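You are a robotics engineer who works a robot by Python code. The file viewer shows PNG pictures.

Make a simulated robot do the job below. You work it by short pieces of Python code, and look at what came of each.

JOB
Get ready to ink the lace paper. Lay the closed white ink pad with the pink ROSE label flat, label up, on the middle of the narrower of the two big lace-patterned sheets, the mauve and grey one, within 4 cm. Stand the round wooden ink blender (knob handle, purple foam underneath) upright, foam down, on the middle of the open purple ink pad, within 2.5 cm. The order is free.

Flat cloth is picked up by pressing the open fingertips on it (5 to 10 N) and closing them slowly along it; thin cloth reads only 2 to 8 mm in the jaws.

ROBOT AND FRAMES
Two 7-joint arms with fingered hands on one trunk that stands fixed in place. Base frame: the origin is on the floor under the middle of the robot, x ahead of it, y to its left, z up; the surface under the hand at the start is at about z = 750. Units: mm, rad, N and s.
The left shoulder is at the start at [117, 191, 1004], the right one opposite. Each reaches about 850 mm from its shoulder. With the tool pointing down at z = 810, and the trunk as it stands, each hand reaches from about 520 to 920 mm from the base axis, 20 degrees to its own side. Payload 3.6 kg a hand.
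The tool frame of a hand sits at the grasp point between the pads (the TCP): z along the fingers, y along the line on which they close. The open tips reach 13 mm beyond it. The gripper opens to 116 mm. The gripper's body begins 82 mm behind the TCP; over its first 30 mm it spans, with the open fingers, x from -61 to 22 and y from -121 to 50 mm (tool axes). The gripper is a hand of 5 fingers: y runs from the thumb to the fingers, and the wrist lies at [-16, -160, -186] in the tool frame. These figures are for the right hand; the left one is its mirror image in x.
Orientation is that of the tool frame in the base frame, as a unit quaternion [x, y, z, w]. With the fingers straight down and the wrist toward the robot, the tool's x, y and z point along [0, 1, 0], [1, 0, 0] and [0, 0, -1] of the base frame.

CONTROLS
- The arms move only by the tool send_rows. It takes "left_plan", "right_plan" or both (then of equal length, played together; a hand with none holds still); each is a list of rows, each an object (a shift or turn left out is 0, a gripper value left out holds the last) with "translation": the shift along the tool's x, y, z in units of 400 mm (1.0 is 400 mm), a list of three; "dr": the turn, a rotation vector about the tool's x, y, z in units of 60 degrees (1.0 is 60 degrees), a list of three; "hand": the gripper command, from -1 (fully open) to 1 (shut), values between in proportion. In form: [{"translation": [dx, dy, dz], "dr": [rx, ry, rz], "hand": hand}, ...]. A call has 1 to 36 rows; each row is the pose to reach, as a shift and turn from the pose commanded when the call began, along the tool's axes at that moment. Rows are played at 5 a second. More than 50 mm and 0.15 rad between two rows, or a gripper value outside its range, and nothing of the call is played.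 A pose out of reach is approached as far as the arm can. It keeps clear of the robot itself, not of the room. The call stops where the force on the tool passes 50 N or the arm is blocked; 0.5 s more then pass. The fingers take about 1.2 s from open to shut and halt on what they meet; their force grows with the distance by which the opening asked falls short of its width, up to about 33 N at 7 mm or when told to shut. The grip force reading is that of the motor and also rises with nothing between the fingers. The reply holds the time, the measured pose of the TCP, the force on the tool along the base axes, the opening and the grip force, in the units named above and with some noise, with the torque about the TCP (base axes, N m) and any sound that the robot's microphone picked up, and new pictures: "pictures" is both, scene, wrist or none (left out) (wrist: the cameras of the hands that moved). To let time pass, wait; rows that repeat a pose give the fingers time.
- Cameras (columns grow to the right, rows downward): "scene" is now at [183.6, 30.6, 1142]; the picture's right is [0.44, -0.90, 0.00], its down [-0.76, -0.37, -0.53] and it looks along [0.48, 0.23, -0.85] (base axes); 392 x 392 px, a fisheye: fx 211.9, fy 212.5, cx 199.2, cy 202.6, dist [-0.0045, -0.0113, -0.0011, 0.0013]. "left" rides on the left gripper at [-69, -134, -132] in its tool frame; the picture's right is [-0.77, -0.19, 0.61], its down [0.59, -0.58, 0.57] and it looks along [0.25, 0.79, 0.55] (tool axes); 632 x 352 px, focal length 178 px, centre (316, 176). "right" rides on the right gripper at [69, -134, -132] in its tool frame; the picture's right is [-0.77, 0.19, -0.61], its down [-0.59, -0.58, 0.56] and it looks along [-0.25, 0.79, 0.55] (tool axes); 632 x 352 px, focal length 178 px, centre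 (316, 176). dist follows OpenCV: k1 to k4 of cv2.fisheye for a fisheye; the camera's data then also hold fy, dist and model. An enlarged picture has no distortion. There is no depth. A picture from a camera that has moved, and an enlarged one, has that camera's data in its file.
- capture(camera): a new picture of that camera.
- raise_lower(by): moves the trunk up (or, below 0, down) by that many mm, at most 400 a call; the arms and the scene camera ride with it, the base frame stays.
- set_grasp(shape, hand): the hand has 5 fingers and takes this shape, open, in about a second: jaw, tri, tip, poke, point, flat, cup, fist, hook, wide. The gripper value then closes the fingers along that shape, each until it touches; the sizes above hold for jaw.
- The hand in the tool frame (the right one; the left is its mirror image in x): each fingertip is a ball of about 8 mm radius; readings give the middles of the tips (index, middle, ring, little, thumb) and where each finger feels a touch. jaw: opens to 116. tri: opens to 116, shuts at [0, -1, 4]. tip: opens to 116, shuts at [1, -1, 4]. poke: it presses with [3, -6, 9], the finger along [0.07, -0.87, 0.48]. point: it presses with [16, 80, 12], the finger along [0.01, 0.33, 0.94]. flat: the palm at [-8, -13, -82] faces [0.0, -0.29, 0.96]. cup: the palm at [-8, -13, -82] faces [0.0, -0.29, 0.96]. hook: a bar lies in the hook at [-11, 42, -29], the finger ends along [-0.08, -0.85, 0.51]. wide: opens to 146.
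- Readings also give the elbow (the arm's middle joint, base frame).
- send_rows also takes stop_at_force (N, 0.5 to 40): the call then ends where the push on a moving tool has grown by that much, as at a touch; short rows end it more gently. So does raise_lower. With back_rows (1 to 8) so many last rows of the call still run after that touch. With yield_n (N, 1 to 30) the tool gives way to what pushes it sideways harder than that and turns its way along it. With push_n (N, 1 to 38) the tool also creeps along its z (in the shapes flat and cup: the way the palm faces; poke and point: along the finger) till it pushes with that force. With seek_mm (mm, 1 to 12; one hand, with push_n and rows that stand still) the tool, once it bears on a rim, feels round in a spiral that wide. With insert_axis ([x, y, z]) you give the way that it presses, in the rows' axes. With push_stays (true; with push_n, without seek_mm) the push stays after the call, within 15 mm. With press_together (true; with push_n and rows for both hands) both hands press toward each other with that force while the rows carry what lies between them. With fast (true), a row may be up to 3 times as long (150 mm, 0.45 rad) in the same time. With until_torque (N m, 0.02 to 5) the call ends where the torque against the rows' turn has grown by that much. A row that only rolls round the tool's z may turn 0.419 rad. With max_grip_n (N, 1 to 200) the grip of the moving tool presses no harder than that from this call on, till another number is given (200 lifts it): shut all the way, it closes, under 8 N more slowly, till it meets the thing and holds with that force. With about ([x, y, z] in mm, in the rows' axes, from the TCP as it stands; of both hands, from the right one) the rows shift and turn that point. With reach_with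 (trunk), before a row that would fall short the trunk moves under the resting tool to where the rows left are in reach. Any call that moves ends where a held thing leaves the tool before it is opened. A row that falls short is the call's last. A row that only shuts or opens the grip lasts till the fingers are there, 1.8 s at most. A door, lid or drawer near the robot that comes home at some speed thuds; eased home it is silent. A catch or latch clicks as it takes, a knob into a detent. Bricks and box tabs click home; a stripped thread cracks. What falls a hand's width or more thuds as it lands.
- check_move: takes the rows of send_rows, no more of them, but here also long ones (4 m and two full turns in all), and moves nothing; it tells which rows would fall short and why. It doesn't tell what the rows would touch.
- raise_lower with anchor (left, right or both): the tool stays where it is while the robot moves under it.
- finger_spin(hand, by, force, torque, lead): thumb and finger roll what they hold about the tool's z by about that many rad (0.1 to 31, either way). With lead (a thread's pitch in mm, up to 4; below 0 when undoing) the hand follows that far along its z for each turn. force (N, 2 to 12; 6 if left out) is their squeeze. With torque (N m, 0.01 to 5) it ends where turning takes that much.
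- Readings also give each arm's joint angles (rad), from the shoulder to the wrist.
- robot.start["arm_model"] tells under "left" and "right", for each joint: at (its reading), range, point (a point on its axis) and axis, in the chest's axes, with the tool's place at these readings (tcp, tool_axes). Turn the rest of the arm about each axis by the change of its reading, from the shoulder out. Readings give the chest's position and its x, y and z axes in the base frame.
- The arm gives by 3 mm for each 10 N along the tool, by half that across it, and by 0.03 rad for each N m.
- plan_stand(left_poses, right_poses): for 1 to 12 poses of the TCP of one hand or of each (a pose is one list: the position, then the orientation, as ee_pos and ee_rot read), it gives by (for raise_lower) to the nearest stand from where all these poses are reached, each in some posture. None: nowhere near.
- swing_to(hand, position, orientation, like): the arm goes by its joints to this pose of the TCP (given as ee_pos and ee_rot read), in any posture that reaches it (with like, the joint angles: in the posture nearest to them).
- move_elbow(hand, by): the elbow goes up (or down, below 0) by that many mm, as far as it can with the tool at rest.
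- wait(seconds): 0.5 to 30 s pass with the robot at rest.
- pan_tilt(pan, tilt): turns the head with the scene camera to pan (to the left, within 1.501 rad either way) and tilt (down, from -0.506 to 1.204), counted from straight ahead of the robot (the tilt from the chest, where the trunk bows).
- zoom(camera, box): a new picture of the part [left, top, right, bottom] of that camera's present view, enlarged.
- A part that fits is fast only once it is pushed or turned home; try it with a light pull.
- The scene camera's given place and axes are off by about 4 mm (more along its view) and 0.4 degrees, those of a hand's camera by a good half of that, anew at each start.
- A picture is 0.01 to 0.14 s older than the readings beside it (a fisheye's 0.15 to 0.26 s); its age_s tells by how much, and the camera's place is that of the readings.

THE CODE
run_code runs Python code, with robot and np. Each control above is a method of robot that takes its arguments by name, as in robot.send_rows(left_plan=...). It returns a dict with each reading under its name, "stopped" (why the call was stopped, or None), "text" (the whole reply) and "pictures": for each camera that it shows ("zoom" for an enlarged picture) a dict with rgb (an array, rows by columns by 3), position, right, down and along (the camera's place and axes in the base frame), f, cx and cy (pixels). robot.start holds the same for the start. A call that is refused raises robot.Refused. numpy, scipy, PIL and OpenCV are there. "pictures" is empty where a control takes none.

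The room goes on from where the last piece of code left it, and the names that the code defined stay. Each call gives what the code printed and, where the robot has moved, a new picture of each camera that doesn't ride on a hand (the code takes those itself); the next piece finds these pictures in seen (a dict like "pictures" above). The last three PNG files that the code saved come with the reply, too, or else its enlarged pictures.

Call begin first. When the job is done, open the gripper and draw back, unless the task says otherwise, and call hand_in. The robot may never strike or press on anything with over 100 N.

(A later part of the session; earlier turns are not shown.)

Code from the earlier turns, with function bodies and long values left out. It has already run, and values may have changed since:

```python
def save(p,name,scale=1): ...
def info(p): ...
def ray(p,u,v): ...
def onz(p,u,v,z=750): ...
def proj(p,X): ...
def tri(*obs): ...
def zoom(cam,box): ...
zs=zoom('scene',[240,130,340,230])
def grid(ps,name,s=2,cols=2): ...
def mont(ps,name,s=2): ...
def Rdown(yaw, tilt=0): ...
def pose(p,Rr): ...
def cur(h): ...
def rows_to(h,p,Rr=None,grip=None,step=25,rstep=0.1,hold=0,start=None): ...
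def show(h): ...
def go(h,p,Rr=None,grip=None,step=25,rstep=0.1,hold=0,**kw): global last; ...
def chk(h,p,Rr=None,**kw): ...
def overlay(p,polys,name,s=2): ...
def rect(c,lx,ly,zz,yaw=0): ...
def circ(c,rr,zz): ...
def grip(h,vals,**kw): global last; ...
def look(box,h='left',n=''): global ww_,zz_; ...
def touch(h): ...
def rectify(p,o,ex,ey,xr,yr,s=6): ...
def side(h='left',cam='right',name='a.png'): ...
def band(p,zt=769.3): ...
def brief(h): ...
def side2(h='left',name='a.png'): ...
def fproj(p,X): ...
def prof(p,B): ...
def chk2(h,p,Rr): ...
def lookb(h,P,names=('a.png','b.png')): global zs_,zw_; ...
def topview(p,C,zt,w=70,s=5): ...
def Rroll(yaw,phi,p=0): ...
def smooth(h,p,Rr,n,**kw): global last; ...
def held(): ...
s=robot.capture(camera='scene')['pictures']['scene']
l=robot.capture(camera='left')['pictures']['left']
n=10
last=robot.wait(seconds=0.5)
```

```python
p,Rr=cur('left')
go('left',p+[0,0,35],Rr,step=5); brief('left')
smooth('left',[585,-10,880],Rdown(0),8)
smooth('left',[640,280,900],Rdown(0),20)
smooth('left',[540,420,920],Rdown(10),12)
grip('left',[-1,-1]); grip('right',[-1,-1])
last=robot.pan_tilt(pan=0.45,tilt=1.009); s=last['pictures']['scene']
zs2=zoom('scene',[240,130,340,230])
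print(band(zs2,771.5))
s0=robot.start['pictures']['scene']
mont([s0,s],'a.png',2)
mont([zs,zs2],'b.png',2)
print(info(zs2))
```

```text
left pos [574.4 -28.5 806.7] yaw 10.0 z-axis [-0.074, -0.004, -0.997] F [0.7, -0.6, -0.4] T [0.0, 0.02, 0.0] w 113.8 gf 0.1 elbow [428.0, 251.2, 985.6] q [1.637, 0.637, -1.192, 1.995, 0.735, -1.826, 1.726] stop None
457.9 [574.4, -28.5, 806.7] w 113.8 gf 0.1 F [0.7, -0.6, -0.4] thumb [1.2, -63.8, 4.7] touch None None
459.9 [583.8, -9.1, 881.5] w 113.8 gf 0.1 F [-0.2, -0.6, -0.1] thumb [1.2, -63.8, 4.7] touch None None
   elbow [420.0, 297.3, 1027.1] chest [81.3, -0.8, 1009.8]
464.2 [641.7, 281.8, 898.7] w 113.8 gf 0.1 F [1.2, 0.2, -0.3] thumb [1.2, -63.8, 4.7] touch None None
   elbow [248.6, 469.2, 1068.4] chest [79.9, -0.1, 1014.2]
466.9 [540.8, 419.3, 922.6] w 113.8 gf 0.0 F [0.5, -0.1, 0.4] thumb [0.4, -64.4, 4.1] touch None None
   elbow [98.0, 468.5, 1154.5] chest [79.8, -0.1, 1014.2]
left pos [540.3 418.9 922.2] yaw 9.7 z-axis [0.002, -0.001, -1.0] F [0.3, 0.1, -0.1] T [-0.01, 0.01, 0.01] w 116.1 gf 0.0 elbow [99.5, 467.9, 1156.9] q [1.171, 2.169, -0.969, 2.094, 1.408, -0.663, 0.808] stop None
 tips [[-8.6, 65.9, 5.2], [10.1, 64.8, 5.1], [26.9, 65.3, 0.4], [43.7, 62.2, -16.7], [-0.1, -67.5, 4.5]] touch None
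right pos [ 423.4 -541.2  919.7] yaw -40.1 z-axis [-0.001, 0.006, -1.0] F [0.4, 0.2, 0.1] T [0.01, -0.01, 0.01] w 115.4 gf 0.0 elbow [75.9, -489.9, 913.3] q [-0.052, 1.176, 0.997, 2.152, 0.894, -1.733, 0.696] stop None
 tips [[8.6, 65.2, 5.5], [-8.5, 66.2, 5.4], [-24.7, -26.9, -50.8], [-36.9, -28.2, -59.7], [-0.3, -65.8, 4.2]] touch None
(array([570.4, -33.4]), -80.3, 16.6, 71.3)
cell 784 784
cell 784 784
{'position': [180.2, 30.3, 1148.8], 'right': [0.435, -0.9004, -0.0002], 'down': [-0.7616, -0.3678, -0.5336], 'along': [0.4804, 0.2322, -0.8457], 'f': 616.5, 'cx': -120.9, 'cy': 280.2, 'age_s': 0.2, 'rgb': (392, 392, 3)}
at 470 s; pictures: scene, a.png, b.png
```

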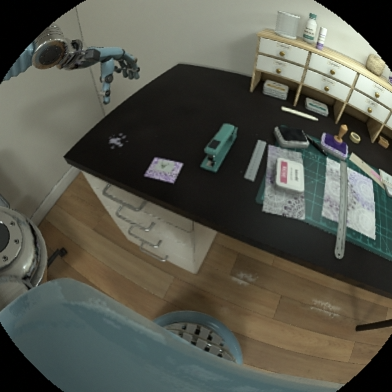

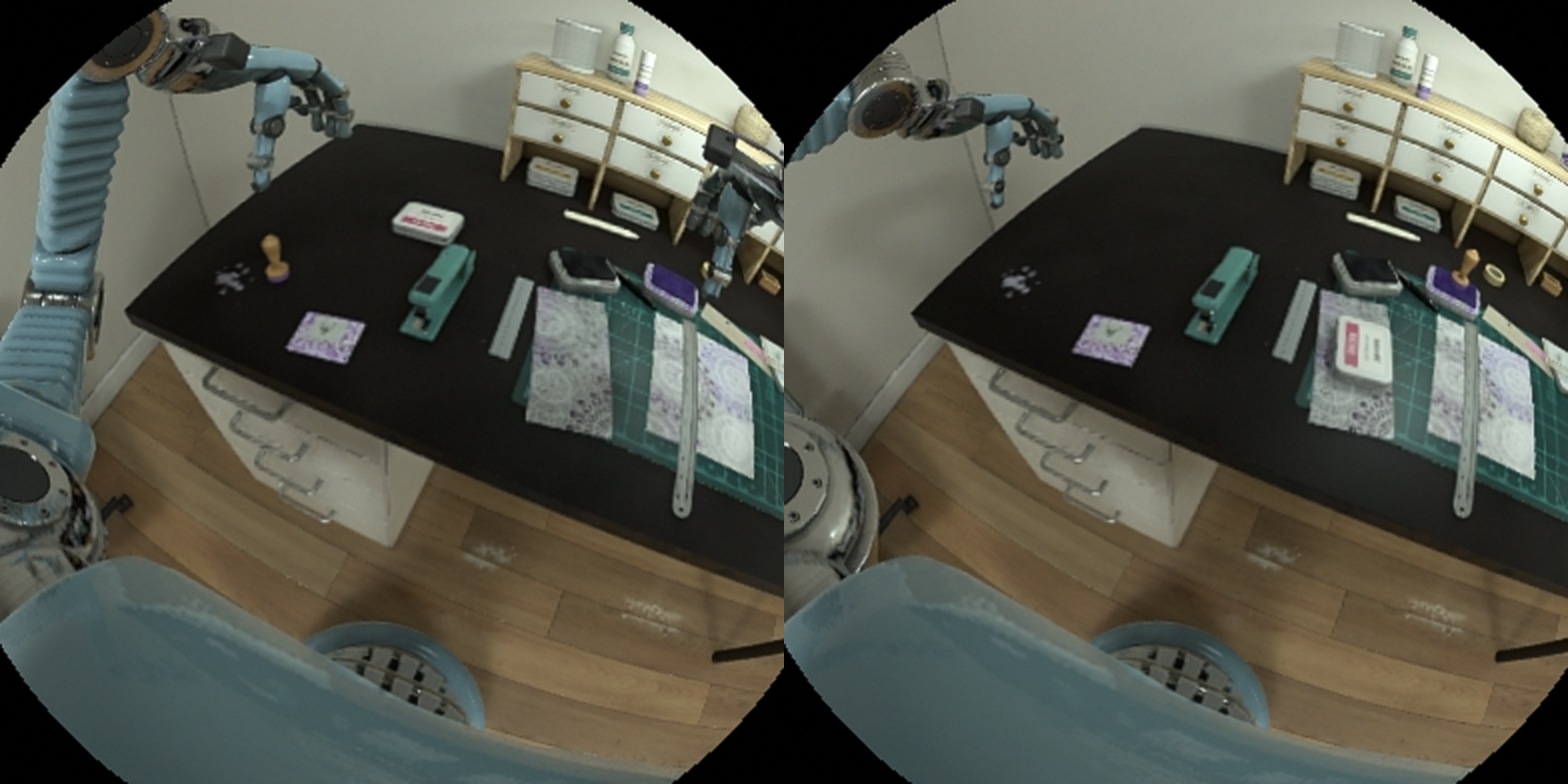

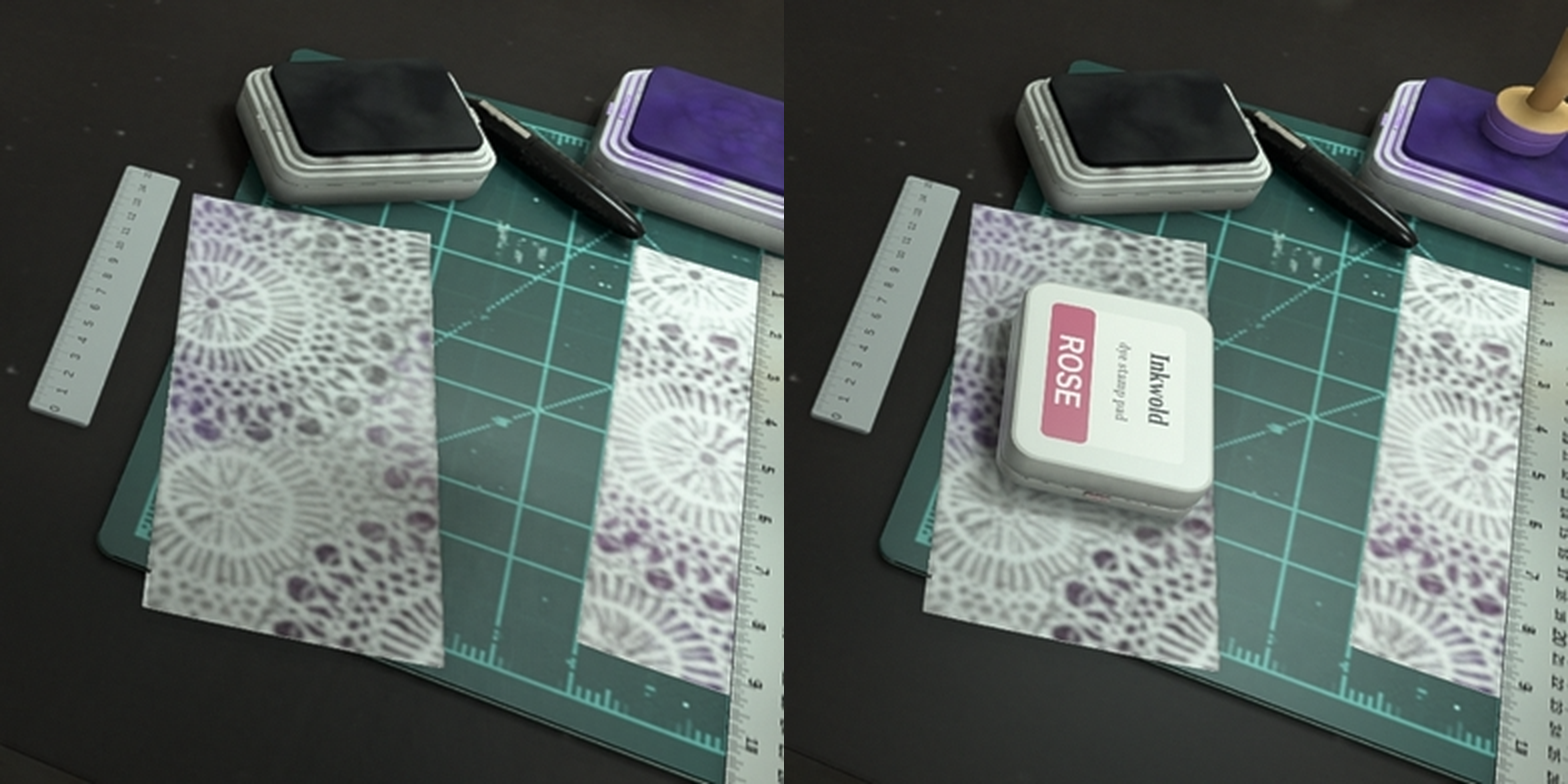

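```python
last=robot.pan_tilt(pan=-0.1,tilt=0.7)
last=robot.wait(seconds=3)
s=robot.capture(camera='scene')['pictures']['scene']
c=fproj(s,[680,-90,770]); zf=zoom('scene',[c[0]-65,c[1]-55,c[0]+65,c[1]+75]); save(zf,'a.png',2)
c=fproj(s,[788,-163,795]); zf2=zoom('scene',[c[0]-26,c[1]-26,c[0]+26,c[1]+26]); save(zf2,'b.png',2)
S2=[onz(zs2,(u-784)/2,v/2,752) for u,v in [(973,204),(1206,242),(1219,670),(923,610)]]
print('sheet middle',np.mean(S2,0),'pad',band(zs2,771.5)[0]); show('left');show('right')
```

```text
sheet middle [569.3 -28.  752. ] pad [570.4 -33.4]
left pos [540.4 418.9 922.3] yaw 9.7 z-axis [0.002, -0.001, -1.0] F [0.4, -0.6, -0.1] T [-0.02, 0.0, 0.0] w 114.3 gf 0.1 elbow [99.5, 467.9, 1156.9] q [1.171, 2.169, -0.969, 2.094, 1.408, -0.663, 0.808] stop None
right pos [ 423.4 -541.2  919.8] yaw -40.1 z-axis [-0.001, 0.006, -1.0] F [-0.2, 0.1, 0.1] T [0.05, 0.03, 0.0] w 115.9 gf 0.1 elbow [75.9, -489.9, 913.3] q [-0.052, 1.176, 0.997, 2.152, 0.894, -1.733, 0.696] stop None
at 475 s; pictures: scene, a.png, b.png
```

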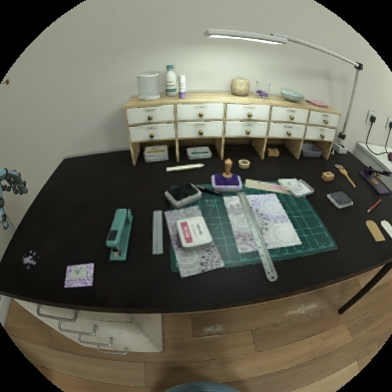

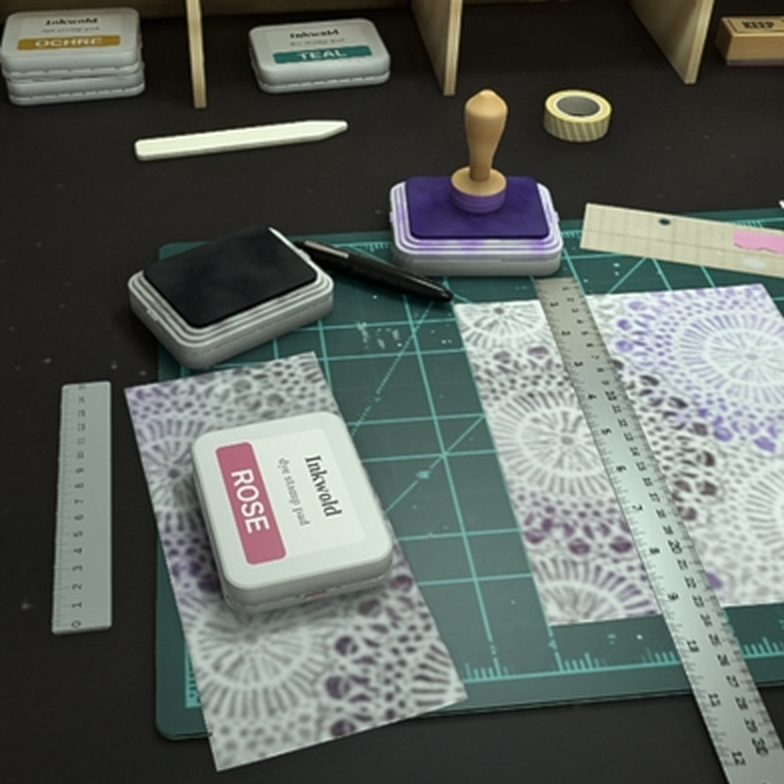

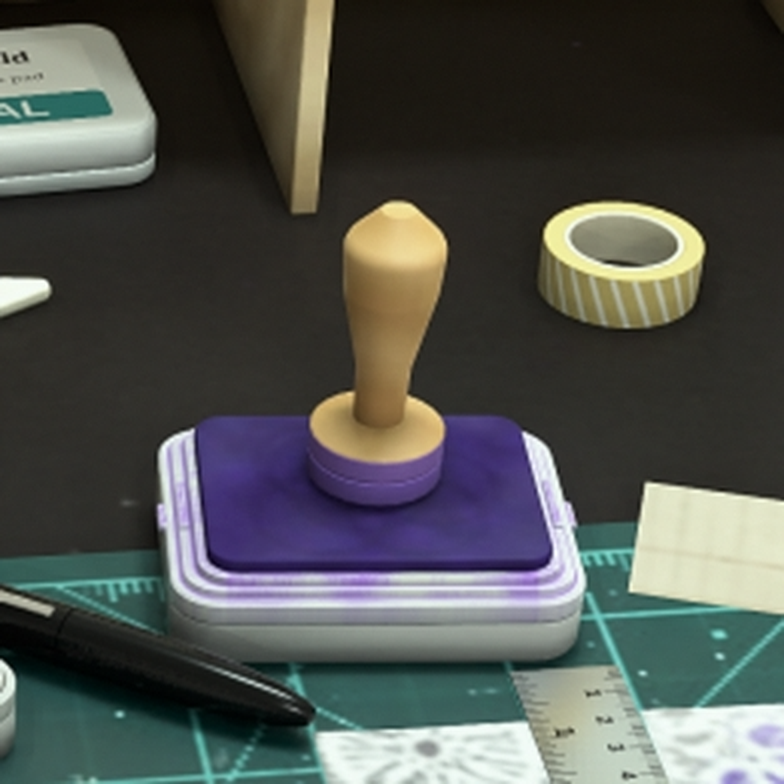

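Request:
hand_in()

```text
Handed in.
```

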